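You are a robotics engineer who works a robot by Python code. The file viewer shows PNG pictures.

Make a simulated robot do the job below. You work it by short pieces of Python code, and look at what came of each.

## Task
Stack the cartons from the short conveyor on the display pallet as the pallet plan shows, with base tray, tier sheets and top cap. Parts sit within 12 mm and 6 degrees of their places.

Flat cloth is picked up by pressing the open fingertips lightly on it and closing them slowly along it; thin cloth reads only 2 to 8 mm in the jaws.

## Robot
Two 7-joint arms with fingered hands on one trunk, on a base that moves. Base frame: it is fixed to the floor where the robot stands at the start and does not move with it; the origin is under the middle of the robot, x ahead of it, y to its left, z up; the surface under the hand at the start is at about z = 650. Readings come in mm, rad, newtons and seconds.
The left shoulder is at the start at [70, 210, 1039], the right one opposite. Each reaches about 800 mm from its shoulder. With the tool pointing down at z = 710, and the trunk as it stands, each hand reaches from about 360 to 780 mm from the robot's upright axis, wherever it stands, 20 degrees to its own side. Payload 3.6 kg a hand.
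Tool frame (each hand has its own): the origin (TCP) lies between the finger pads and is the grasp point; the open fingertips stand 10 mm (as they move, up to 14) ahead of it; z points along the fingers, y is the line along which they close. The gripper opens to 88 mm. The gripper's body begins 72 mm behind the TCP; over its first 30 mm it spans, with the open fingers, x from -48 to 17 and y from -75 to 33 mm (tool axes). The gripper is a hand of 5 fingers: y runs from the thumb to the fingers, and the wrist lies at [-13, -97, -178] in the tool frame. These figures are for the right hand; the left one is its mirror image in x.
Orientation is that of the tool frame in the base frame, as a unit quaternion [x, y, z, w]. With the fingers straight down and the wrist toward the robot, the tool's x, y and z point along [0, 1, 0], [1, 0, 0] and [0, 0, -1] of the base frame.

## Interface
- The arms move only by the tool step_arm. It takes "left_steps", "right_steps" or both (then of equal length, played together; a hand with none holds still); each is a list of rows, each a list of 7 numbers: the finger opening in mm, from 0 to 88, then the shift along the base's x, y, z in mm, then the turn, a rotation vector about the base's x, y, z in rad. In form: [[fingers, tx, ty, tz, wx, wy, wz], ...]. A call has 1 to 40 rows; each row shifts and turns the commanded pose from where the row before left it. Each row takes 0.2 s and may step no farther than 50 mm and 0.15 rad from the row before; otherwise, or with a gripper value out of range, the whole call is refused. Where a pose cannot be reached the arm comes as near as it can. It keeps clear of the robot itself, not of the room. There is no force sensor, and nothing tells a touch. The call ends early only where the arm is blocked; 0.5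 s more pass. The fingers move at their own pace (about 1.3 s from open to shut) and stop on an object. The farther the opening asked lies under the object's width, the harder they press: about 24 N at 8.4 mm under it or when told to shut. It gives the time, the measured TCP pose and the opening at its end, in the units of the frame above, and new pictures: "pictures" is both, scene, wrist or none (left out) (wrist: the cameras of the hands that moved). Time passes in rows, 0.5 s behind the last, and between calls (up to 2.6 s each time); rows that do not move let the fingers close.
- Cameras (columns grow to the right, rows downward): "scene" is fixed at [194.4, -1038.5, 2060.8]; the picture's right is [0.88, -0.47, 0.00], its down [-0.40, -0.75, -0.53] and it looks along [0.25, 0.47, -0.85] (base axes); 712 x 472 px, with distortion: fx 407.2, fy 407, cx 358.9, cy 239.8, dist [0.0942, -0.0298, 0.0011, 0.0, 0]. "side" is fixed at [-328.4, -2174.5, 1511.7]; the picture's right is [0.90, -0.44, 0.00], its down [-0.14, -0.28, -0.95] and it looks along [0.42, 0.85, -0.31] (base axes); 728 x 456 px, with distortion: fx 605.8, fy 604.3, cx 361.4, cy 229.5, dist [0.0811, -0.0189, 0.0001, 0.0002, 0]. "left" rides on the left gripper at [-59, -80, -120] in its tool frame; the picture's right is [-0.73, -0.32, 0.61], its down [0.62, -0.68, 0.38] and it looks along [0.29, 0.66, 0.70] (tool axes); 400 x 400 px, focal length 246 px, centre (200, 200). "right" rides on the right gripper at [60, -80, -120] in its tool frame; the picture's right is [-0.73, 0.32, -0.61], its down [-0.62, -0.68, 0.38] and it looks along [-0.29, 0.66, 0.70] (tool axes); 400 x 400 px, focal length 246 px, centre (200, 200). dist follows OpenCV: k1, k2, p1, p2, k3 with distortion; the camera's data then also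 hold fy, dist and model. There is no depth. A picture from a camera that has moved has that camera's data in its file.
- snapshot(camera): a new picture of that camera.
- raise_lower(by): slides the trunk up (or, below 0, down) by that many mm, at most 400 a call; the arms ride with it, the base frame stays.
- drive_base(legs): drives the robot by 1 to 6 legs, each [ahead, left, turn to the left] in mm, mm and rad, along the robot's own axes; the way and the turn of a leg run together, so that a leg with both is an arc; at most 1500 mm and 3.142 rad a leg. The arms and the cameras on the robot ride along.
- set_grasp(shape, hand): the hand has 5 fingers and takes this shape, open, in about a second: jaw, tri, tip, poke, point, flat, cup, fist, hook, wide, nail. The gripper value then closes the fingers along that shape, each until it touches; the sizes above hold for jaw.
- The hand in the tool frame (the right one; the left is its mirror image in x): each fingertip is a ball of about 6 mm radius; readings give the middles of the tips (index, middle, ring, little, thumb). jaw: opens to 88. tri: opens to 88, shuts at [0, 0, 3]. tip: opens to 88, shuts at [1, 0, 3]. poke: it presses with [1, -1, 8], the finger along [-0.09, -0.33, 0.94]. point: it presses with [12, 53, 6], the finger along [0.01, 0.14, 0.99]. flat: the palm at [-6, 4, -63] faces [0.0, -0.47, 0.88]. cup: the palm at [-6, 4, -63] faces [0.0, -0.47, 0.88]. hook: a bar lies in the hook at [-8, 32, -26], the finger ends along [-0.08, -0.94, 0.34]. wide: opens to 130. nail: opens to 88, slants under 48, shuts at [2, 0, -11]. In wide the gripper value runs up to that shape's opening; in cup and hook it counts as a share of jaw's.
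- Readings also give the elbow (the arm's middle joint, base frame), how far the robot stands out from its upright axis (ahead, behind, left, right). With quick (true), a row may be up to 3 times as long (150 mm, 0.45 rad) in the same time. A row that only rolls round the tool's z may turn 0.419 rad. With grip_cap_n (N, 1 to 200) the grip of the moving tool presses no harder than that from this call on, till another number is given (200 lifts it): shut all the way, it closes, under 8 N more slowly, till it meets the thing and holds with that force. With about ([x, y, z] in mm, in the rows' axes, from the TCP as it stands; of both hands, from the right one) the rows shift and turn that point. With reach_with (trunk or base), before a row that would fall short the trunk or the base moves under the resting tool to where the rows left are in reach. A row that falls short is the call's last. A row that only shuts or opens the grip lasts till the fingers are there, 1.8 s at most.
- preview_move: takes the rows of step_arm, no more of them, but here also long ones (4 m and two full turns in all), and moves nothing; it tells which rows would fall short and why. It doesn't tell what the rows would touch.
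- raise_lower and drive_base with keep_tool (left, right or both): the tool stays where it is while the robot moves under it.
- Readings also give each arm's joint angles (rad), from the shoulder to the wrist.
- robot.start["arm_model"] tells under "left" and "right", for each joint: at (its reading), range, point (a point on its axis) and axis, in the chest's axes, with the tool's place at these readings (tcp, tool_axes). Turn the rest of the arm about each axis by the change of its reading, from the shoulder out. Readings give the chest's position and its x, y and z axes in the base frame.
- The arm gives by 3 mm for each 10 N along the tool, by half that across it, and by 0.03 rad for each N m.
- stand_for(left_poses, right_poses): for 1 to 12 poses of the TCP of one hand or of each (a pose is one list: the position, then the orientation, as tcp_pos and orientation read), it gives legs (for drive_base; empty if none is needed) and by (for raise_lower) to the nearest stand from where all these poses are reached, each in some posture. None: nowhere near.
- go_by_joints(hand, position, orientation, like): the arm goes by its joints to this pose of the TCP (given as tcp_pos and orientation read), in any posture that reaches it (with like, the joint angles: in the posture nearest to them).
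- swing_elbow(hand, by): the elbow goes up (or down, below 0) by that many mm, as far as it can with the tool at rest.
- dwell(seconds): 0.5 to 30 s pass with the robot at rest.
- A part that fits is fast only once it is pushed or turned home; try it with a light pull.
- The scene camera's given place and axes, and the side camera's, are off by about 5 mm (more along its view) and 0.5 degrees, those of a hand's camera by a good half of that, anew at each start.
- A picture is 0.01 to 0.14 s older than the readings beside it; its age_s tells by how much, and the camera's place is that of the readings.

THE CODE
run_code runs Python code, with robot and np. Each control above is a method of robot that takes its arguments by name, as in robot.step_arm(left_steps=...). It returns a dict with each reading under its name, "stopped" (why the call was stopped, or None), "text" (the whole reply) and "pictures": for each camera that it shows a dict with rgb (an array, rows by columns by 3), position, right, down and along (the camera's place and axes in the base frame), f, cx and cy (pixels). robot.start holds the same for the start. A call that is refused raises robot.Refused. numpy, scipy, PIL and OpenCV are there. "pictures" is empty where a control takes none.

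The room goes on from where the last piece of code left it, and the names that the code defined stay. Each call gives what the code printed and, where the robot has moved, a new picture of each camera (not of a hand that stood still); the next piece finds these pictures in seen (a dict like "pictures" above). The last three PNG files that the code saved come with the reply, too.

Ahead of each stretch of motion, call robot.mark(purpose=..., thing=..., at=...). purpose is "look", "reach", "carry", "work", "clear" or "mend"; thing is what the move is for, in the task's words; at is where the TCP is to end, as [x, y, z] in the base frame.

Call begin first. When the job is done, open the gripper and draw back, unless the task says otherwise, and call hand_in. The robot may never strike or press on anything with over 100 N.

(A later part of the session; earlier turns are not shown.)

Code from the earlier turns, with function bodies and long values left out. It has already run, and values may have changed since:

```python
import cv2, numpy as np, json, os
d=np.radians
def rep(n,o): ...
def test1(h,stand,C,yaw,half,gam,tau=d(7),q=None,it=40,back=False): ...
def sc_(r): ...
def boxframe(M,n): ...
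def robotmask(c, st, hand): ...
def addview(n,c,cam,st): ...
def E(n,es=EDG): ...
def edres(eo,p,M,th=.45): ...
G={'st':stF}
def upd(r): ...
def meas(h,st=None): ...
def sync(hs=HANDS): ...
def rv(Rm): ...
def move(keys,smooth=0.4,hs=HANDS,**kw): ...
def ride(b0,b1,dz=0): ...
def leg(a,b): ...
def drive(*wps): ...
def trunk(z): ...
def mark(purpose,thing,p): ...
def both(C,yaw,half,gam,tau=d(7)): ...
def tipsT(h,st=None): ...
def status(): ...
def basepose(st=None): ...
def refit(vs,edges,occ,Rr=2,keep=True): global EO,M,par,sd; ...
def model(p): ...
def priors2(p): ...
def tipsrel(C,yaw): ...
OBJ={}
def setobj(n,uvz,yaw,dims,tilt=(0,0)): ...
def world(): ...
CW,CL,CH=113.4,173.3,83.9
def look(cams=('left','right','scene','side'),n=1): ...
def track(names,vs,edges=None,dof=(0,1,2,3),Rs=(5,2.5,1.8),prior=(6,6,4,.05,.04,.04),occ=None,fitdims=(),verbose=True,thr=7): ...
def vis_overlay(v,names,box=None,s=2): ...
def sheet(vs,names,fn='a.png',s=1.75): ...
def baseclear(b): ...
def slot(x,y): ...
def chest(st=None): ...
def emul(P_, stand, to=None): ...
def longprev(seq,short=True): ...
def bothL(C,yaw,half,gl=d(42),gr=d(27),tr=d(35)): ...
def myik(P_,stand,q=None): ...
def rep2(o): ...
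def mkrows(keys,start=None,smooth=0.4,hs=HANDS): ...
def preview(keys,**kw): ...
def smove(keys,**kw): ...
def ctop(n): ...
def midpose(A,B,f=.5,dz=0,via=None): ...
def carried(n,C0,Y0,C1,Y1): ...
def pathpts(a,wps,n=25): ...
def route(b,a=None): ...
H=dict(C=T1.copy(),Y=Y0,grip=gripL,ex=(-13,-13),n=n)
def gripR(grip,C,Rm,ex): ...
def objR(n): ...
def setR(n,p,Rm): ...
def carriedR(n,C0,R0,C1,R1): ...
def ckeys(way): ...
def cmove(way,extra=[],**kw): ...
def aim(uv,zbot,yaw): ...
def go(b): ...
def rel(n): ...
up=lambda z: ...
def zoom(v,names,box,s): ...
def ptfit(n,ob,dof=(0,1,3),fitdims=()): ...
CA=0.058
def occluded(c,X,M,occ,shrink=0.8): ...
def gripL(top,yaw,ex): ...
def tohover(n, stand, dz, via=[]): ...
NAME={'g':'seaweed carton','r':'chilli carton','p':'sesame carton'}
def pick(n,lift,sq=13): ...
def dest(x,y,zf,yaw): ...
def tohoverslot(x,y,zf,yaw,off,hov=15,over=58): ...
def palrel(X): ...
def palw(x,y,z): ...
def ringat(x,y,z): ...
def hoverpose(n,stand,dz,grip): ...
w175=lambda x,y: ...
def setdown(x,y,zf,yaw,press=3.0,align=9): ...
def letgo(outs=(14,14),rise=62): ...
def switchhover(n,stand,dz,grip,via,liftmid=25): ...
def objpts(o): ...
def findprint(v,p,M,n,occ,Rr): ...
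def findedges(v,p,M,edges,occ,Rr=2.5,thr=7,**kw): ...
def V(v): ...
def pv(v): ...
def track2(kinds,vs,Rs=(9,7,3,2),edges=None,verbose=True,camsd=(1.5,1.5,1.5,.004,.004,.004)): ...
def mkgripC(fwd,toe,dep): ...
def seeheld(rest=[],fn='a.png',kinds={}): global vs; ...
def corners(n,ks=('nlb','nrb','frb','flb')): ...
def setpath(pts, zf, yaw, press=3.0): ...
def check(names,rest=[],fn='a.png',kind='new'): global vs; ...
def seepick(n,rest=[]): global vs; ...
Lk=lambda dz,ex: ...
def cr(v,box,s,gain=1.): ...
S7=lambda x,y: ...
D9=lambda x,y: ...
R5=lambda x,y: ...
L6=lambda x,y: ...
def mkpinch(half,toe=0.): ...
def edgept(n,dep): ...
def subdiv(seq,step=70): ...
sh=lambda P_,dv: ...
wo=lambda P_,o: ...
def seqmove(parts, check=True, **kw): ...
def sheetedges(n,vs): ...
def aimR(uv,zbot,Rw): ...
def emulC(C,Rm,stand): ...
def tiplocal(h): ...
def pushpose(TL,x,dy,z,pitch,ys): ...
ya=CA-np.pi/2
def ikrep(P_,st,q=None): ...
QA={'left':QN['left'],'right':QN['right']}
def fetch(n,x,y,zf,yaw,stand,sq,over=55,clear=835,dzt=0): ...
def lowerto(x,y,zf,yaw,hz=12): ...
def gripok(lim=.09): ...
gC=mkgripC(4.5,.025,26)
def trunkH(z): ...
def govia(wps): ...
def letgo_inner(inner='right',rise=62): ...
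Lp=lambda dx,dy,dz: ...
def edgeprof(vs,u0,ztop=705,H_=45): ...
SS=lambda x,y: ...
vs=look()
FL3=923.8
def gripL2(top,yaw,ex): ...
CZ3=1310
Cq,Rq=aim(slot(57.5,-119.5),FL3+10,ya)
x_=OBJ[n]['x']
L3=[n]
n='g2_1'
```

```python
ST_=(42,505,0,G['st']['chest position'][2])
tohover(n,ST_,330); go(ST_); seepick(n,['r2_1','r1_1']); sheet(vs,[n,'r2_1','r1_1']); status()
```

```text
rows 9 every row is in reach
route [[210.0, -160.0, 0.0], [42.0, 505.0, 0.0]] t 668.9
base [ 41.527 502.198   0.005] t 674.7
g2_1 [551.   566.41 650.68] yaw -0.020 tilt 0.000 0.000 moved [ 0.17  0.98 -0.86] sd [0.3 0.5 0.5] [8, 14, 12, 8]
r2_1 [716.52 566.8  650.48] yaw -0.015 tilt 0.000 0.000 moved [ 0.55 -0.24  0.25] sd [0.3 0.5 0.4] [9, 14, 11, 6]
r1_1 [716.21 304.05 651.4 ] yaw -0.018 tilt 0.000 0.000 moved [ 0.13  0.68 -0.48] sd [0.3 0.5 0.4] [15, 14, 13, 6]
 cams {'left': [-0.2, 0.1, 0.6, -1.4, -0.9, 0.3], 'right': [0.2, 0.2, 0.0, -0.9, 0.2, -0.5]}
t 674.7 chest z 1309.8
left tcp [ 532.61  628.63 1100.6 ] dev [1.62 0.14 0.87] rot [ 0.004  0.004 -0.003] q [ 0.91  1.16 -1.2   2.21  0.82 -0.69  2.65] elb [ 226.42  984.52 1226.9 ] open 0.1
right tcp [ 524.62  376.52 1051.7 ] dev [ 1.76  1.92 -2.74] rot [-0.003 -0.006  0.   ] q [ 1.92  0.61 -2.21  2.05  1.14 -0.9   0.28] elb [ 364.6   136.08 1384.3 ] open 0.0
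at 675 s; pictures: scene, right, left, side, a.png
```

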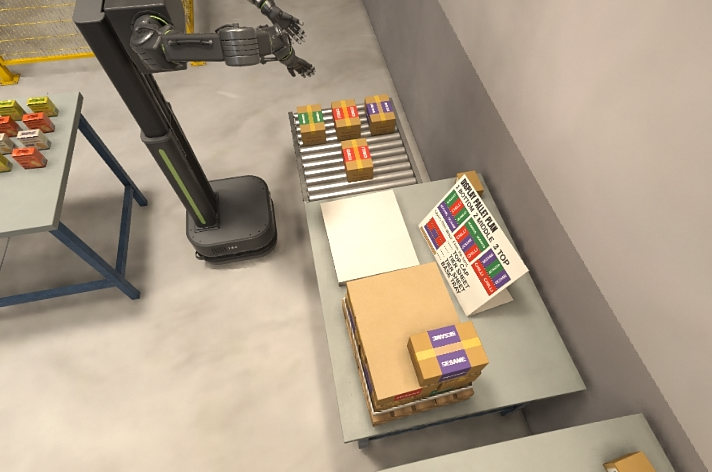

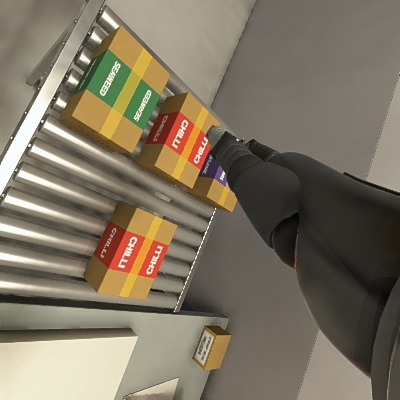

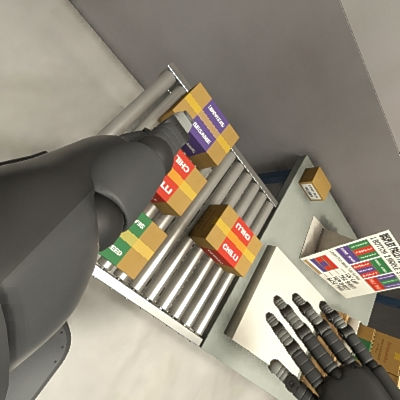

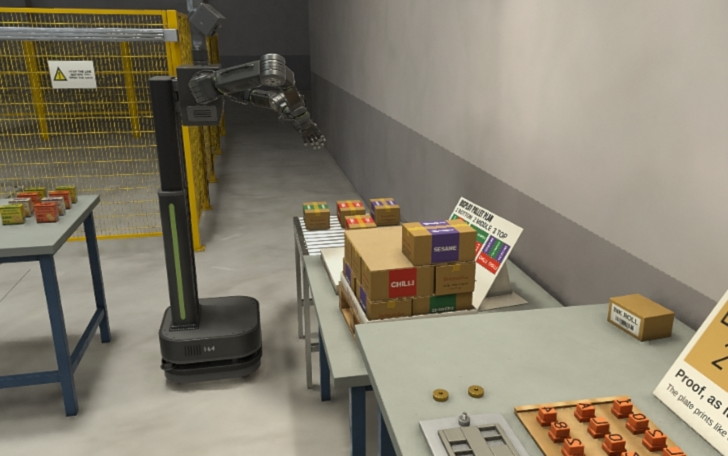

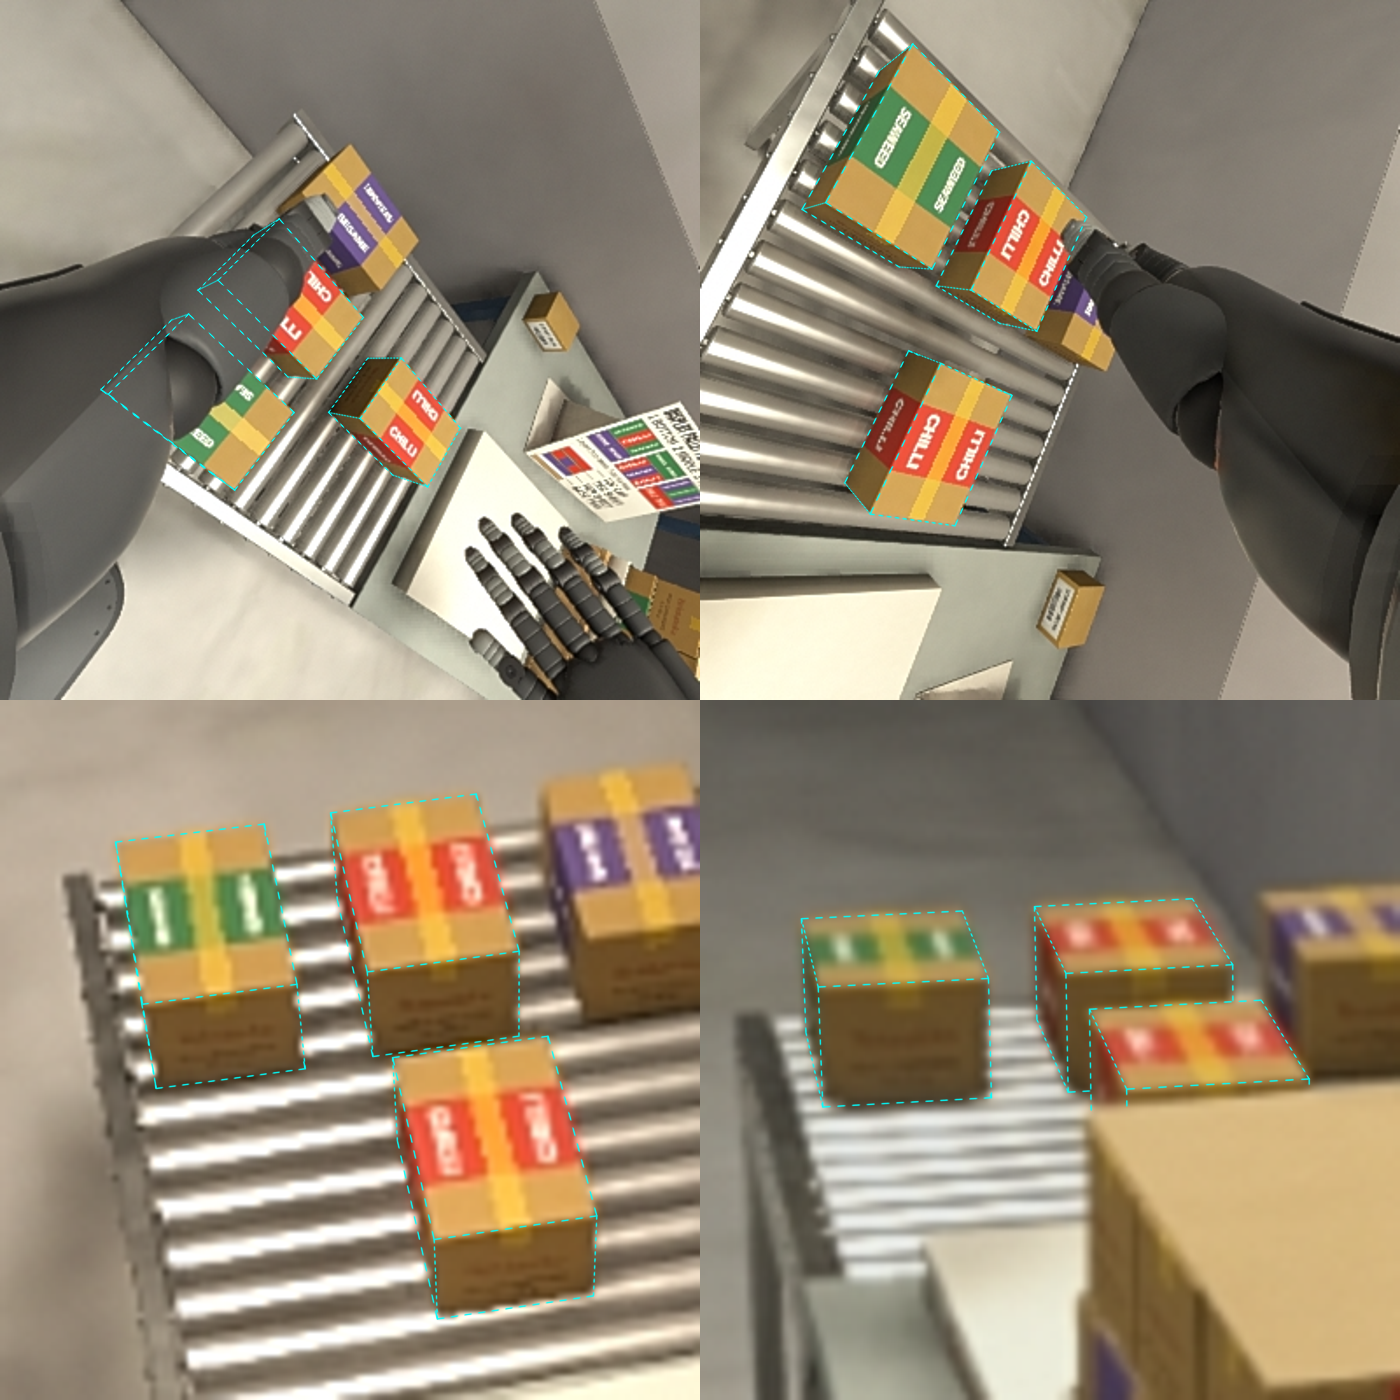

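```python
SP=(290,-268,d(-37),CZ3)
fetch(n,58.7,45,FL3,ya,SP,10,over=52,clear=790); dest(58.7,0,FL3,ya); mark('carry',NAME[n[0]],H['dest'])
seeheld(['r1_1','r2_1']); status(); print(gripok(),route(SP))
if gripok():
    go(SP); seeheld(['s2','p1_1']); print(rel(n),corners(n)); status()
```

```text
rows 16 every row is in reach
rows 16 every row is in reach
g2_1 [554.45 596.74 973.85] yaw -0.847 tilt 0.018 -0.012 moved [ 2.34  4.22 -1.95] sd [0.4 0.5 0.4] [10, 11, 11, 7]
r1_1 [716.25 303.94 651.4 ] yaw -0.017 tilt 0.000 0.000 moved [ 0.04 -0.11  0.  ] sd [0.4 0.5 0. ] [8, 13, 13, 6]
r2_1 [716.23 568.58 650.48] yaw -0.015 tilt 0.000 0.000 moved [-0.29  1.78  0.  ] sd [0.4 0.4 0. ] [7, 6, 11, 6]
 cams {'left': [-0.6, -1.3, 2.5, -0.3, -0.8, -0.1], 'right': [-1.3, 0.8, 0.2, -1.5, 2.4, 0.3]}
 in clamp [-1.21  2.79 -1.97] [0.021 0.005 0.016] devs [[-3.6, 6.0, 0.2], [-1.8, -4.1, -2.7]]
 tips [[[27.2, 91.7, -9.5], [18.9, 89.6, -28.5], [0.3, 87.9, -35.5], [-28.0, 88.1, -32.1]], [[-12.4, -90.2, -27.6], [9.1, -91.1, -26.9], [22.2, -100.1, -13.6], [28.2, -113.9, 8.7]]]
t 682.4 chest z 1310.2
left tcp [ 568.02  637.56 1094.2 ] dev [2.24 6.68 0.22] rot [ 0.015 -0.023  0.013] q [ 1.26  0.88 -1.44  1.42  2.25 -1.02  0.81] elb [ 314.49  932.2  1247.7 ] open 0.1
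right tcp [ 405.18  507.95 1046.  ] dev [-4.27 -1.29 -2.7 ] rot [-0.008  0.014 -0.011] q [ 1.89  0.02 -2.07  2.    1.42 -1.37  1.5 ] elb [ 402.47  312.08 1391.9 ] open 80.5
True [array([ 210., -160.,    0.]), array([ 290.  , -268.  ,   -0.65])]
route [[210.0, -160.0, 0.0], [290.0, -268.0, -0.65]] t 682.4
base [ 292.82  -280.024   -0.63 ] t 712.8
g2_1 [ 759.65 -510.84  971.59] yaw -1.486 tilt -0.037 -0.019 moved [-0.26 -0.82 -2.26] sd [0.3 0.3 0.3] [9, 10, 11, 9]
s2 [ 696.83 -557.63  921.5 ] yaw 0.052 tilt 0.000 0.000 moved [-0.78 -0.03  0.  ] sd [0.3 0.3 0. ] [3, 5, 8, 5]
p1_1 [ 762.45 -670.62  923.8 ] yaw -1.524 tilt 0.000 0.000 moved [ 0.   -0.15  0.  ] sd [0.2 0.2 0. ] [10, 7, 12, 11]
 cams {'left': [-0.9, 0.2, 2.0, -3.2, 0.4, -3.7], 'right': [-2.2, -0.3, -1.2, 0.8, -3.1, -0.9]}
 in clamp [-4.06  2.83 -4.28] [ 0.016 -0.038  0.011] devs [[-3.3, 6.4, -1.2], [-3.0, -4.5, -2.1]]
 tips [[[29.6, 92.2, -9.3], [20.9, 88.1, -28.1], [2.9, 88.3, -33.6], [-26.4, 89.1, -29.8]], [[-11.2, -92.0, -25.2], [10.8, -92.1, -25.2], [23.4, -100.1, -12.6], [30.5, -113.8, 9.4]]]
(array([65.94, 43.19]), 1.6) [[150.9, 102.3, 970.8], [-22.3, 97.3, 968.0], [-19.1, -16.0, 972.4], [154.2, -10.9, 975.1]]
t 712.8 chest z 1310.8
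left tcp [ 795.41 -485.52 1092.8 ] dev [ 6.15  3.72 -1.18] rot [-0.007 -0.025  0.016] q [ 1.26  0.88 -1.44  1.42  2.25 -1.02  0.81] elb [ 763.94  -96.06 1246.3 ] open 80.8
right tcp [ 586.54 -491.85 1046.6 ] dev [-4.73  2.7  -2.1 ] rot [-0.     0.024 -0.006] q [ 1.89  0.02 -2.07  1.99  1.43 -1.37  1.49] elb [ 471.55 -651.1  1392.8 ] open 80.5
at 713 s; pictures: scene, right, left, side, a.png
```

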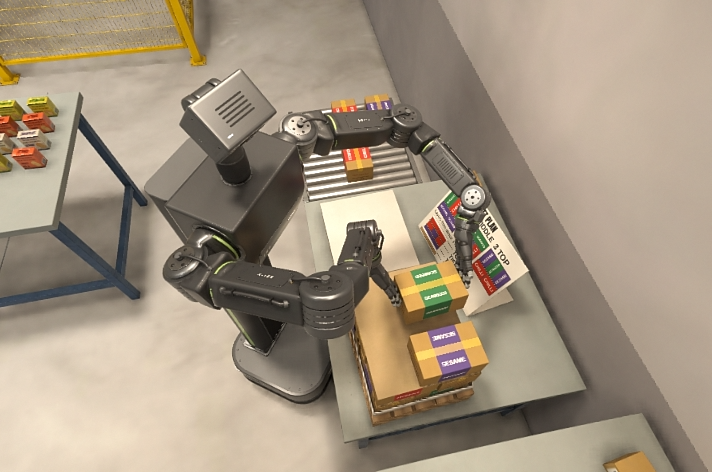

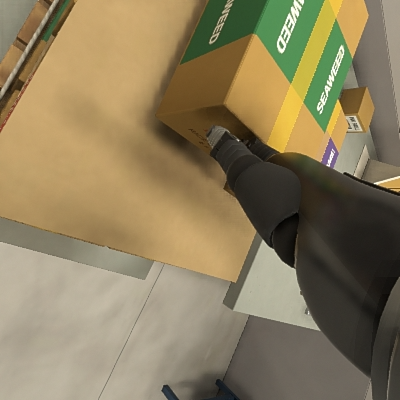

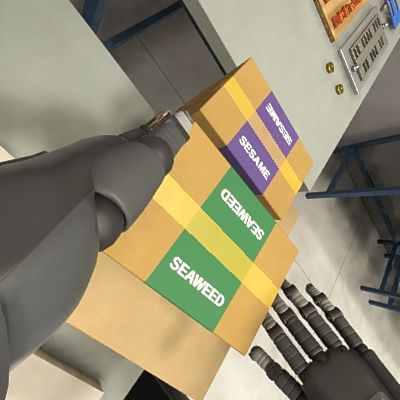

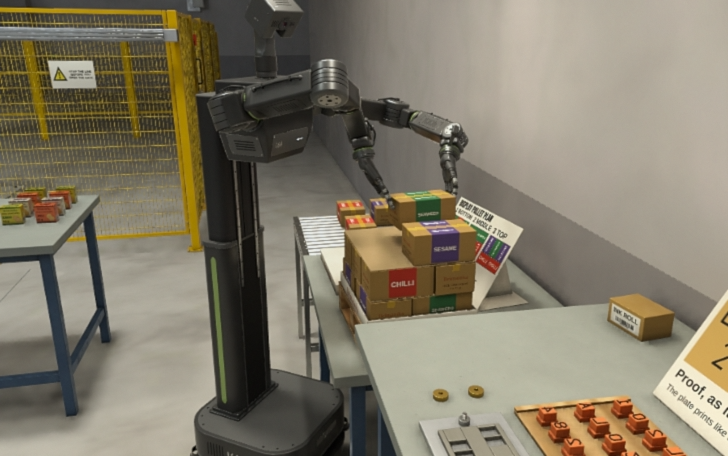

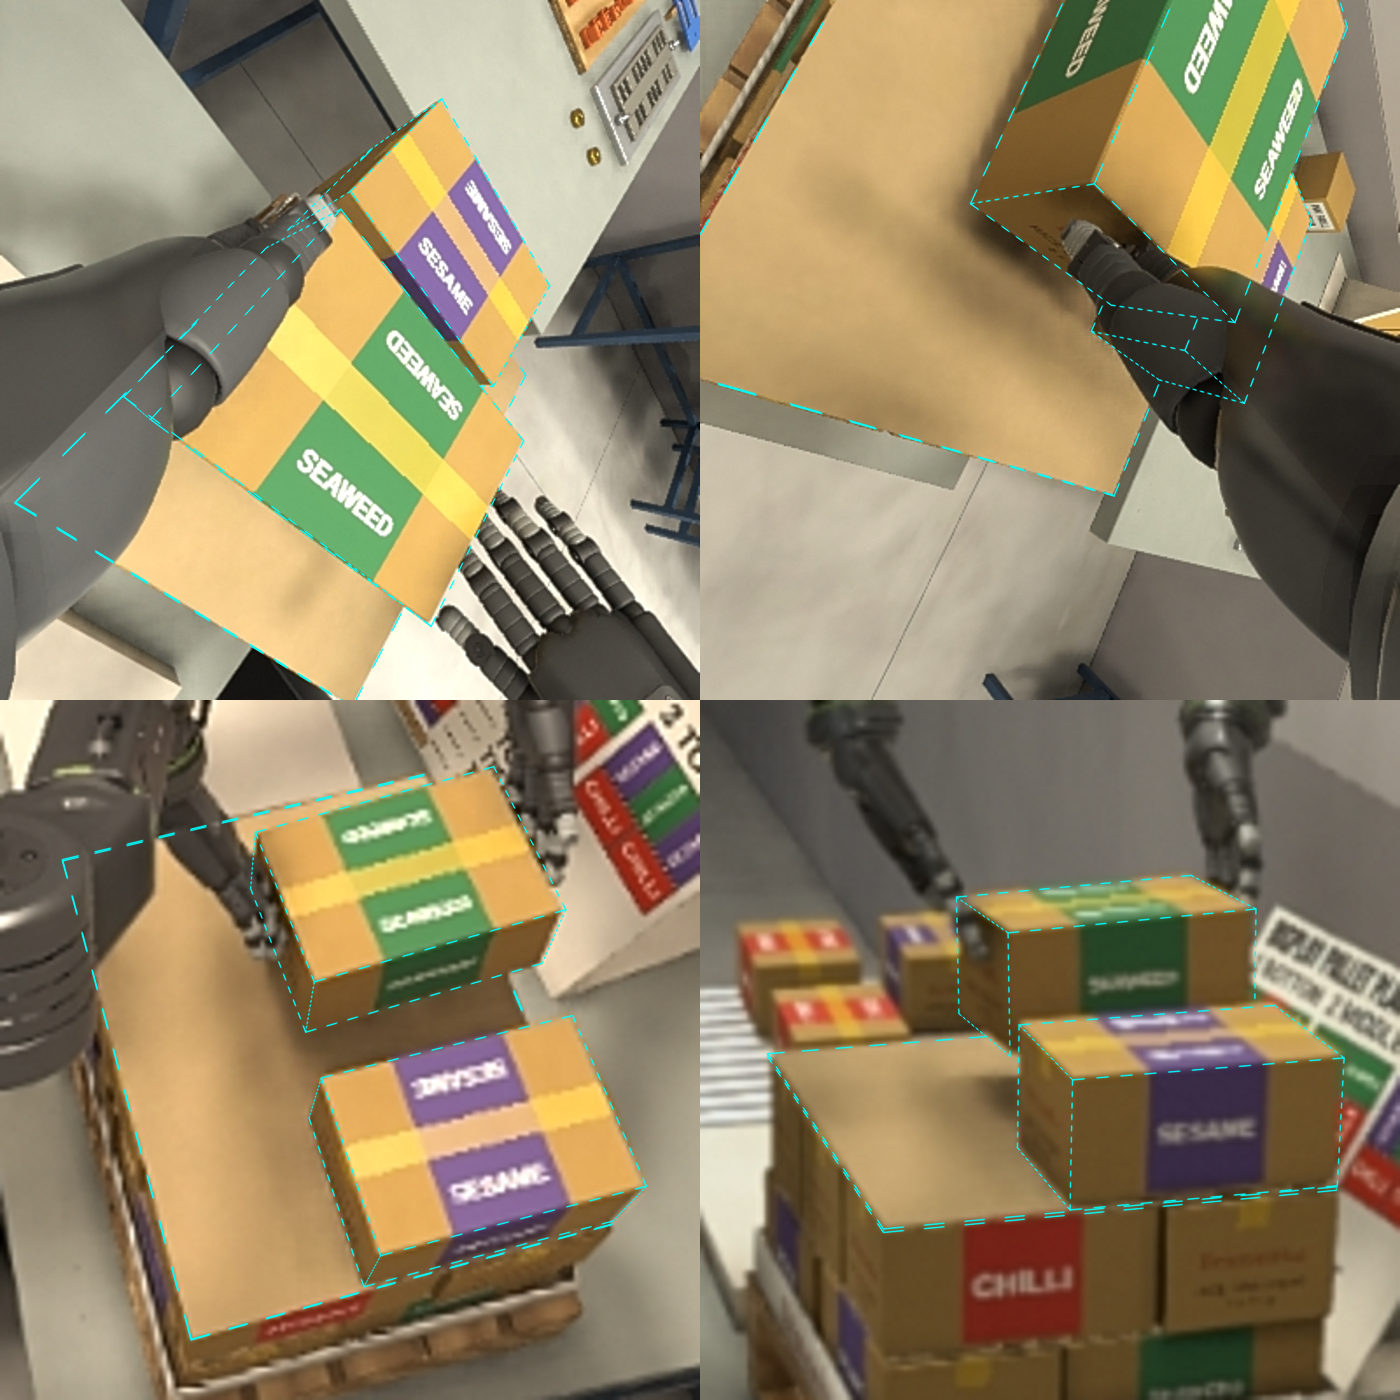

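```python
lowerto(58,6,FL3,ya-.005); seeheld(['s2','p1_1']); print(rel(n),corners(n),corners(n,('frt','nrt','nlt','flt')),corners('p1_1'))
x_=OBJ[n]['x']
if max(abs(x_[4]),abs(x_[5]))<.03:
    setpath([(58,-1.3,5,30)],FL3,ya-.006); letgo(); check([n],['s2','p1_1']); print(corners(n)); L3.append(n)
```

```text
rows 6 every row is in reach
g2_1 [ 753.2  -546.32  935.44] yaw -1.515 tilt 0.014 0.007 moved [ 0.15  1.12 -0.36] sd [0.3 0.3 0.2] [9, 10, 9, 6]
s2 [ 697.14 -558.03  921.5 ] yaw 0.049 tilt 0.000 0.000 moved [ 0.31 -0.39  0.  ] sd [0.3 0.3 0. ] [3, 3, 8, 5]
p1_1 [ 762.47 -670.65  923.8 ] yaw -1.524 tilt 0.000 0.000 moved [ 0.02 -0.03  0.  ] sd [0.2 0.2 0. ] [10, 6, 12, 11]
 cams {'left': [-1.6, -0.7, 3.0, -2.6, 0.7, -1.2], 'right': [-1.8, -0.7, -0.0, 1.2, -0.6, 2.2]}
 in clamp [-3.98  3.53 -4.64] [ 0.01  -0.024  0.013] devs [[-3.1, 5.7, -0.2], [-2.5, -6.9, -1.9]]
 tips [[[29.9, 90.9, -7.0], [22.1, 89.4, -26.5], [1.1, 87.7, -32.3], [-26.3, 88.3, -28.7]], [[-8.8, -93.5, -24.3], [10.9, -93.4, -22.8], [24.3, -103.6, -12.0], [31.0, -117.7, 10.0]]]
(array([57.52,  8.12]), -0.0) [[144.2, 64.8, 935.7], [-29.1, 64.9, 936.7], [-29.2, -48.5, 935.2], [144.1, -48.6, 934.1]] [[-28.7, -49.7, 1019.0], [-28.6, 63.7, 1020.6], [144.7, 63.6, 1019.6], [144.6, -49.8, 1018.0]] [[147.0, -60.7, 923.8], [-26.3, -59.0, 923.8], [-27.4, -172.4, 923.8], [145.9, -174.1, 923.8]]
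rows 6 every row is in reach
rows 12 every row is in reach
g2_1 [ 754.03 -555.89  923.8 ] yaw -1.525 tilt 0.000 0.000 moved [ 0.55 -1.15  0.  ] sd [0.2 0.3 0. ] [7, 12, 9, 9]
s2 [ 697.89 -558.31  921.5 ] yaw 0.044 tilt 0.000 0.000 moved [ 0.75 -0.28  0.  ] sd [0.3 0.3 0. ] [3, 2, 8, 5]
p1_1 [ 762.2  -671.61  923.8 ] yaw -1.531 tilt 0.000 0.000 moved [-0.27 -0.96  0.  ] sd [0.2 0.2 0. ] [7, 7, 12, 12]
 cams {'left': [-2.1, -0.1, 2.5, -0.4, 2.2, -1.3], 'right': [-1.9, -0.3, -0.0, 0.0, -3.1, 0.5]}
g2_1 (array([57.81, -1.47]), -0.6)
s2 (array([ 1.63, -0.75]), -0.7)
p1_1 (array([  59.48, -117.48]), -0.9)
[[145.0, 54.3, 923.8], [-28.2, 56.1, 923.8], [-29.4, -57.3, 923.8], [143.9, -59.1, 923.8]]
at 720 s; pictures: scene, right, left, side, a.png
```

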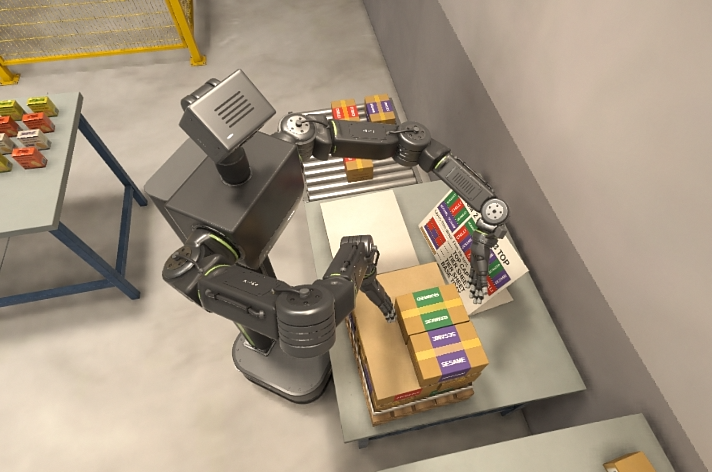

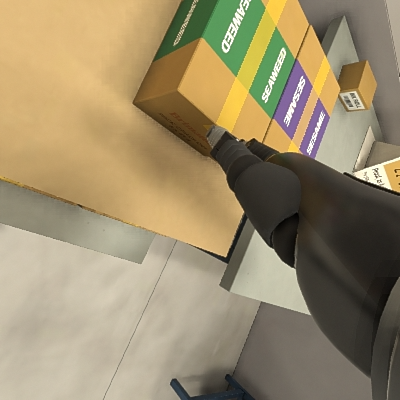

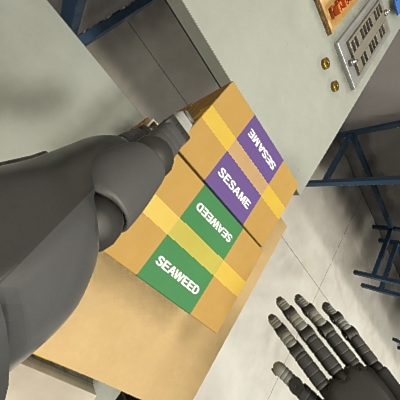

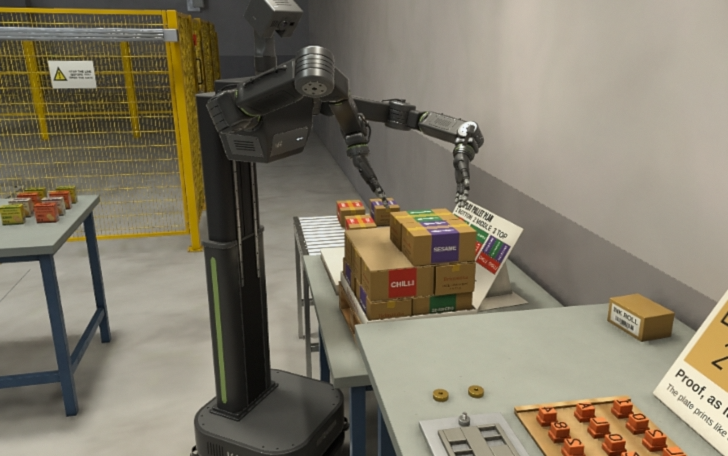

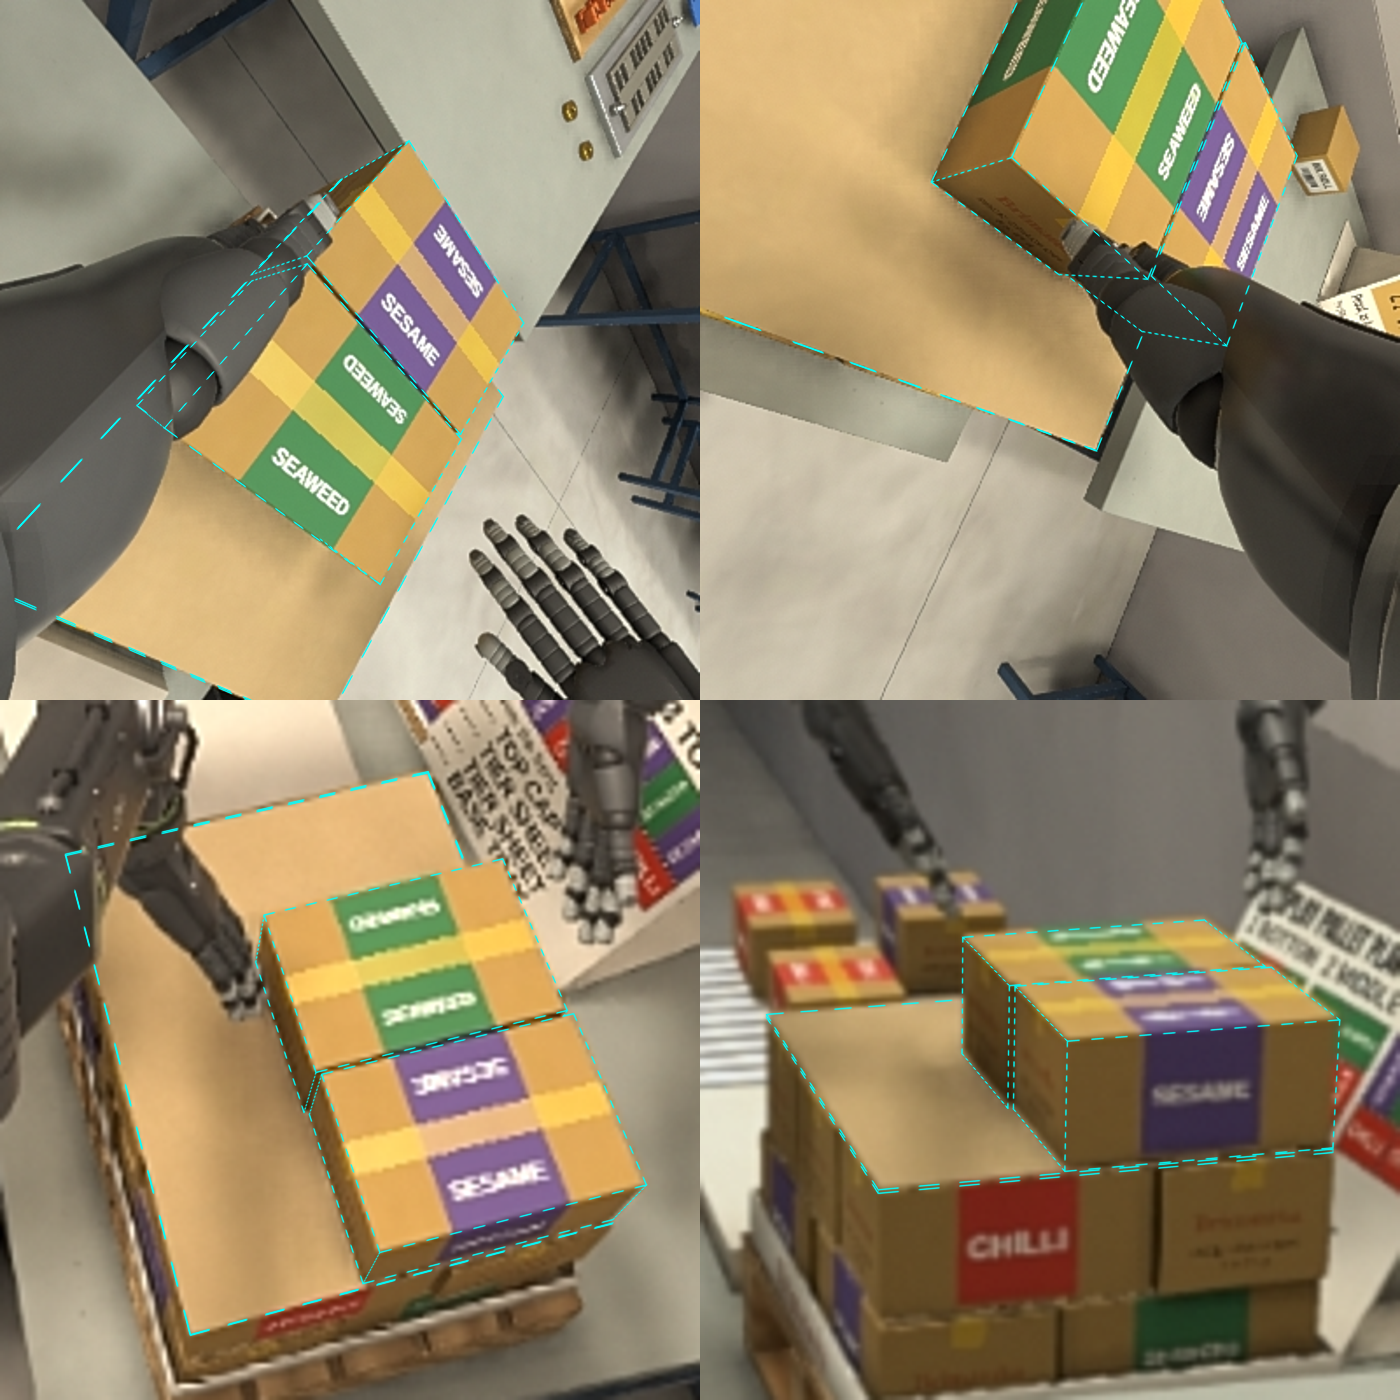

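```python
n='p2_1'; ST_=(180,510,0,G['st']['chest position'][2])
tohover(n,ST_,330); go(ST_); trunkH(1120); seepick(n,['r2_1','r1_1']); sheet(vs,[n,'r2_1','r1_1']); status()
```

```text
rows 10 every row is in reach
route [[180.0, -40.0, 0.0], [180.0, 510.0, 0.0]] t 722.8
base [187.833 509.382  -0.021] t 728.0
p2_1 [881.94 568.5  651.54] yaw -0.014 tilt 0.000 0.000 moved [0.62 1.57 0.72] sd [0.3 0.5 0.4] [8, 14, 8, 5]
r2_1 [717.01 567.76 650.95] yaw -0.021 tilt 0.000 0.000 moved [ 0.79 -0.82  0.48] sd [0.3 0.5 0.4] [8, 4, 10, 5]
r1_1 [716.46 305.93 650.32] yaw -0.025 tilt 0.000 0.000 moved [ 0.2   2.   -1.08] sd [0.3 0.6 0.5] [8, 1, 13, 7]
 cams {'left': [-0.7, 0.7, -0.0, -1.5, -0.7, -1.0], 'right': [-0.5, 0.7, 0.5, -1.7, -1.3, -0.3]}
t 731.0 chest z 1118.9
left tcp [868.57 617.06 909.2 ] dev [-2.97  1.34 -0.2 ] rot [-0.004  0.    -0.001] q [ 1.55  0.72 -1.88  1.37  1.72 -0.34  2.01] elb [ 506.73  891.41 1101.5 ] open 80.8
right tcp [853.01 364.13 863.6 ] dev [-3.89  2.01 -0.52] rot [-0.001  0.002  0.   ] q [ 1.69  0.32 -2.05  1.07  1.67 -0.85 -0.55] elb [ 545.33  220.79 1140.6 ] open 80.8
at 731 s; pictures: scene, right, left, side, a.png
```

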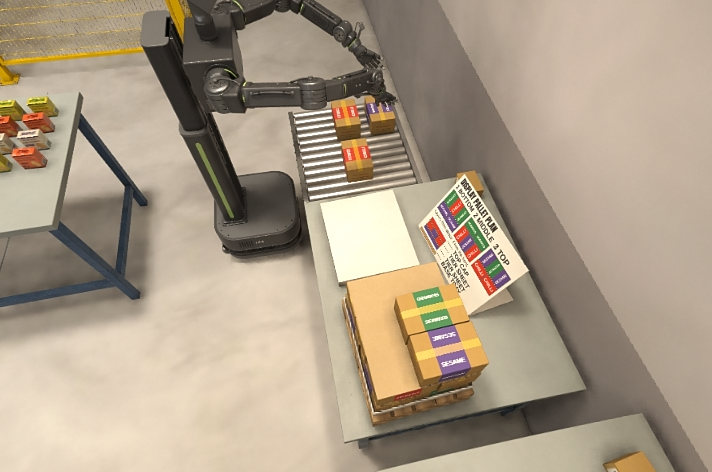

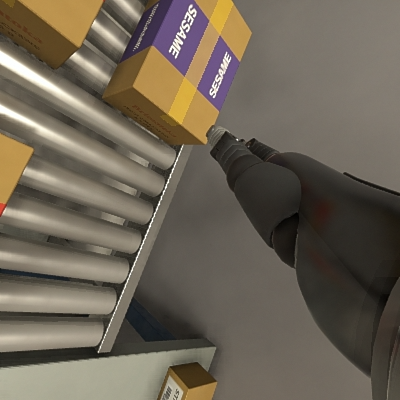

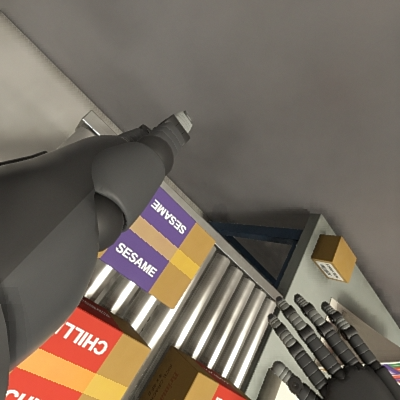

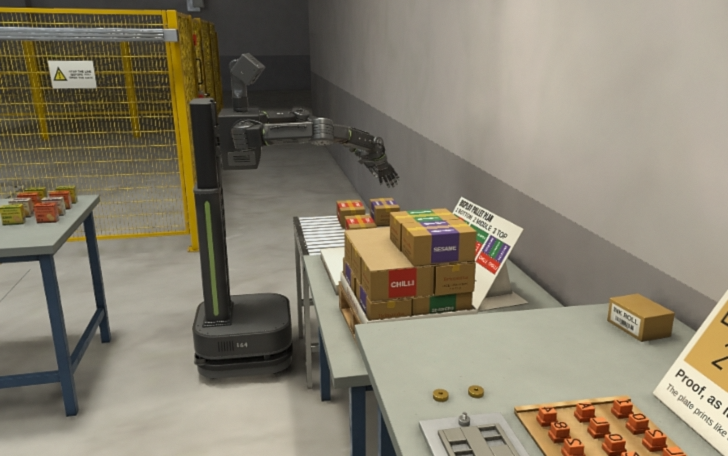

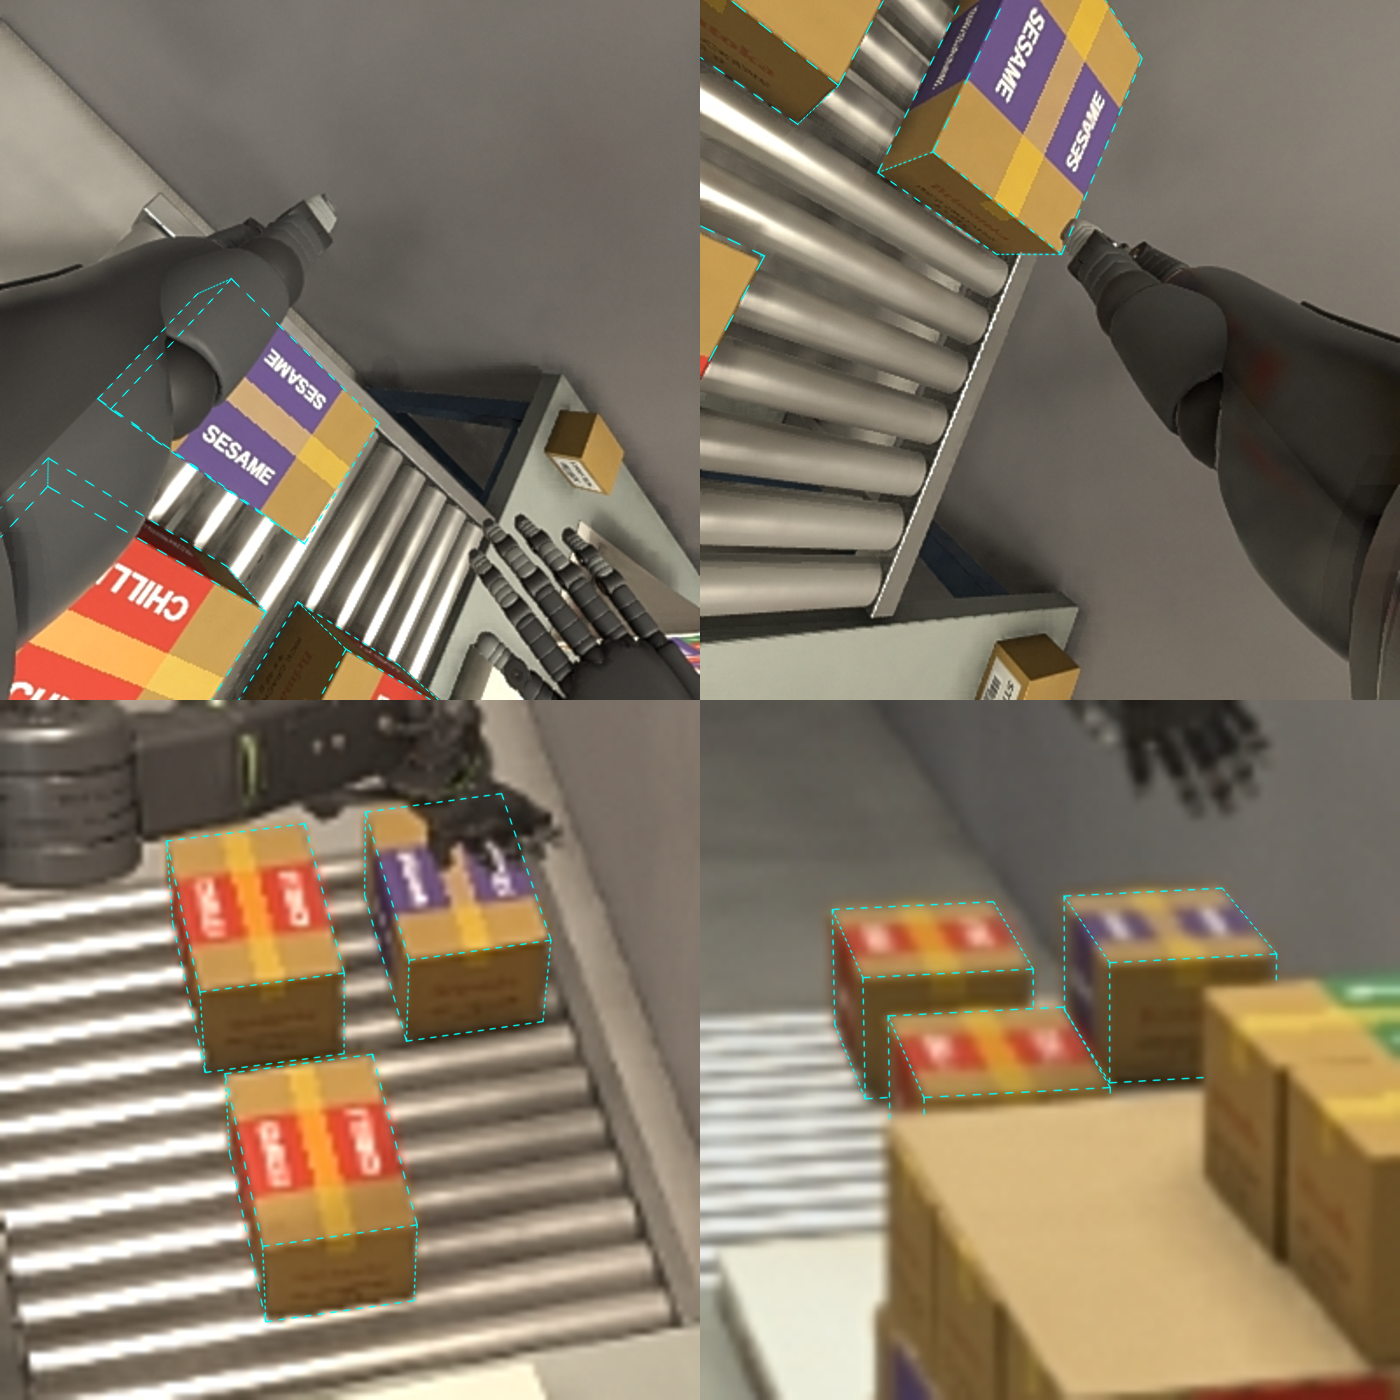

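```python
SP=(287,-172,d(-39),CZ3)
fetch(n,58.7,118+42,FL3,ya,SP,10,over=54,dzt=CZ3-G['st']['chest position'][2],clear=752); dest(58.7,118,FL3,ya); mark('carry',NAME[n[0]],H['dest'])
trunkH(CZ3); seeheld(['r1_1','r2_1']); status(); w=route(SP); print(gripok(),w,min(baseclear(p) for p in pathpts(basepose(),w)))
if gripok():
    go(SP); seeheld(['s2','g2_1']); print(rel(n),corners(n)); status()
```

```text
rows 10 every row is in reach
rows 17 every row is in reach
p2_1 [686.12 619.62 971.45] yaw -0.860 tilt 0.009 -0.027 moved [ 3.12  5.31 -3.85] sd [0.4 0.6 0.4] [9, 11, 10, 7]
r1_1 [716.36 304.43 650.32] yaw -0.020 tilt 0.000 0.000 moved [-0.1 -1.5  0. ] sd [0.4 0.5 0. ] [5, 15, 13, 7]
r2_1 [716.34 570.23 650.95] yaw -0.015 tilt 0.000 0.000 moved [-0.67  2.47  0.  ] sd [0.4 0.4 0. ] [0, 13, 11, 3]
 cams {'left': [0.2, -0.4, 3.2, -1.6, -0.7, -0.8], 'right': [-1.6, 0.6, -0.3, 0.4, 2.5, 0.9]}
 in clamp [-2.9   3.61 -3.88] [ 0.027 -0.011 -0.007] devs [[-1.1, 7.5, -1.8], [-1.2, -3.2, -4.6]]
 tips [[[28.6, 91.8, -10.2], [20.0, 90.0, -30.0], [1.2, 89.0, -35.8], [-26.5, 88.9, -31.8]], [[-7.6, -90.8, -28.0], [13.7, -91.2, -28.0], [26.6, -99.6, -13.8], [33.2, -113.0, 8.5]]]
t 741.1 chest z 1310.3
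left tcp [ 701.2   658.56 1091.7 ] dev [ 4.88  5.75 -1.78] rot [ 0.026 -0.03   0.015] q [ 1.26  0.99 -1.47  1.52  2.26 -0.99  0.81] elb [ 444.74  956.52 1255.4 ] open 80.8
right tcp [ 537.96  528.52 1043.6 ] dev [-3.19 -1.18 -4.6 ] rot [-0.016  0.018 -0.012] q [ 1.85 -0.04 -2.02  1.96  1.42 -1.41  1.5 ] elb [ 544.14  329.59 1378.7 ] open 80.7
True [array([180.  , -40.  ,  -0.02]), array([ 287.  , -172.  ,   -0.68])] 23.080763480989162
route [[180.0, -40.0, -0.02], [287.0, -172.0, -0.68]] t 741.1
base [ 287.419 -186.998   -0.688] t 772.5
p2_1 [ 747.34 -412.53  969.43] yaw -1.519 tilt -0.046 -0.019 moved [ 1.18 -1.58 -2.02] sd [0.3 0.3 0.3] [8, 11, 11, 8]
s2 [ 696.75 -557.13  921.5 ] yaw 0.053 tilt 0.000 0.000 moved [-1.14  1.18  0.  ] sd [0.3 0.4 0. ] [3, 4, 6, 5]
g2_1 [ 754.27 -556.61  923.8 ] yaw -1.525 tilt 0.000 0.000 moved [ 0.24 -0.72  0.  ] sd [0.2 0.3 0. ] [10, 4, 10, 9]
 cams {'left': [-3.0, 0.0, 1.3, -3.1, 1.2, -0.5], 'right': [-1.6, -0.6, -1.2, 0.0, -5.4, -2.4]}
 in clamp [-4.23  5.51 -5.97] [ 0.017 -0.047  0.001] devs [[-0.8, 8.3, -1.2], [0.3, -3.6, -3.6]]
 tips [[[30.9, 90.3, -7.8], [23.0, 90.2, -28.0], [3.7, 88.0, -30.9], [-25.3, 89.2, -28.1]], [[-5.8, -93.0, -25.5], [13.9, -92.8, -27.2], [28.4, -102.2, -13.1], [35.6, -115.8, 9.0]]]
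(array([ 59.18, 142.04]), -0.2) [[146.1, 198.3, 968.3], [-27.2, 199.0, 965.3], [-27.7, 85.7, 970.6], [145.5, 85.1, 973.6]]
t 772.5 chest z 1309.9
left tcp [ 782.94 -389.95 1092.3 ] dev [ 8.23  1.25 -1.18] rot [-0.003 -0.034  0.016] q [ 1.26  0.99 -1.47  1.52  2.26 -0.99  0.81] elb [ 768.25   -0.98 1252.3 ] open 0.1
right tcp [ 573.03 -392.31 1044.6 ] dev [-3.61 -0.46 -3.6 ] rot [-0.001  0.029 -0.016] q [ 1.85 -0.04 -2.02  1.95  1.43 -1.42  1.5 ] elb [ 459.81 -553.03 1377.8 ] open 0.0
at 774 s; pictures: scene, right, left, side, a.png
```

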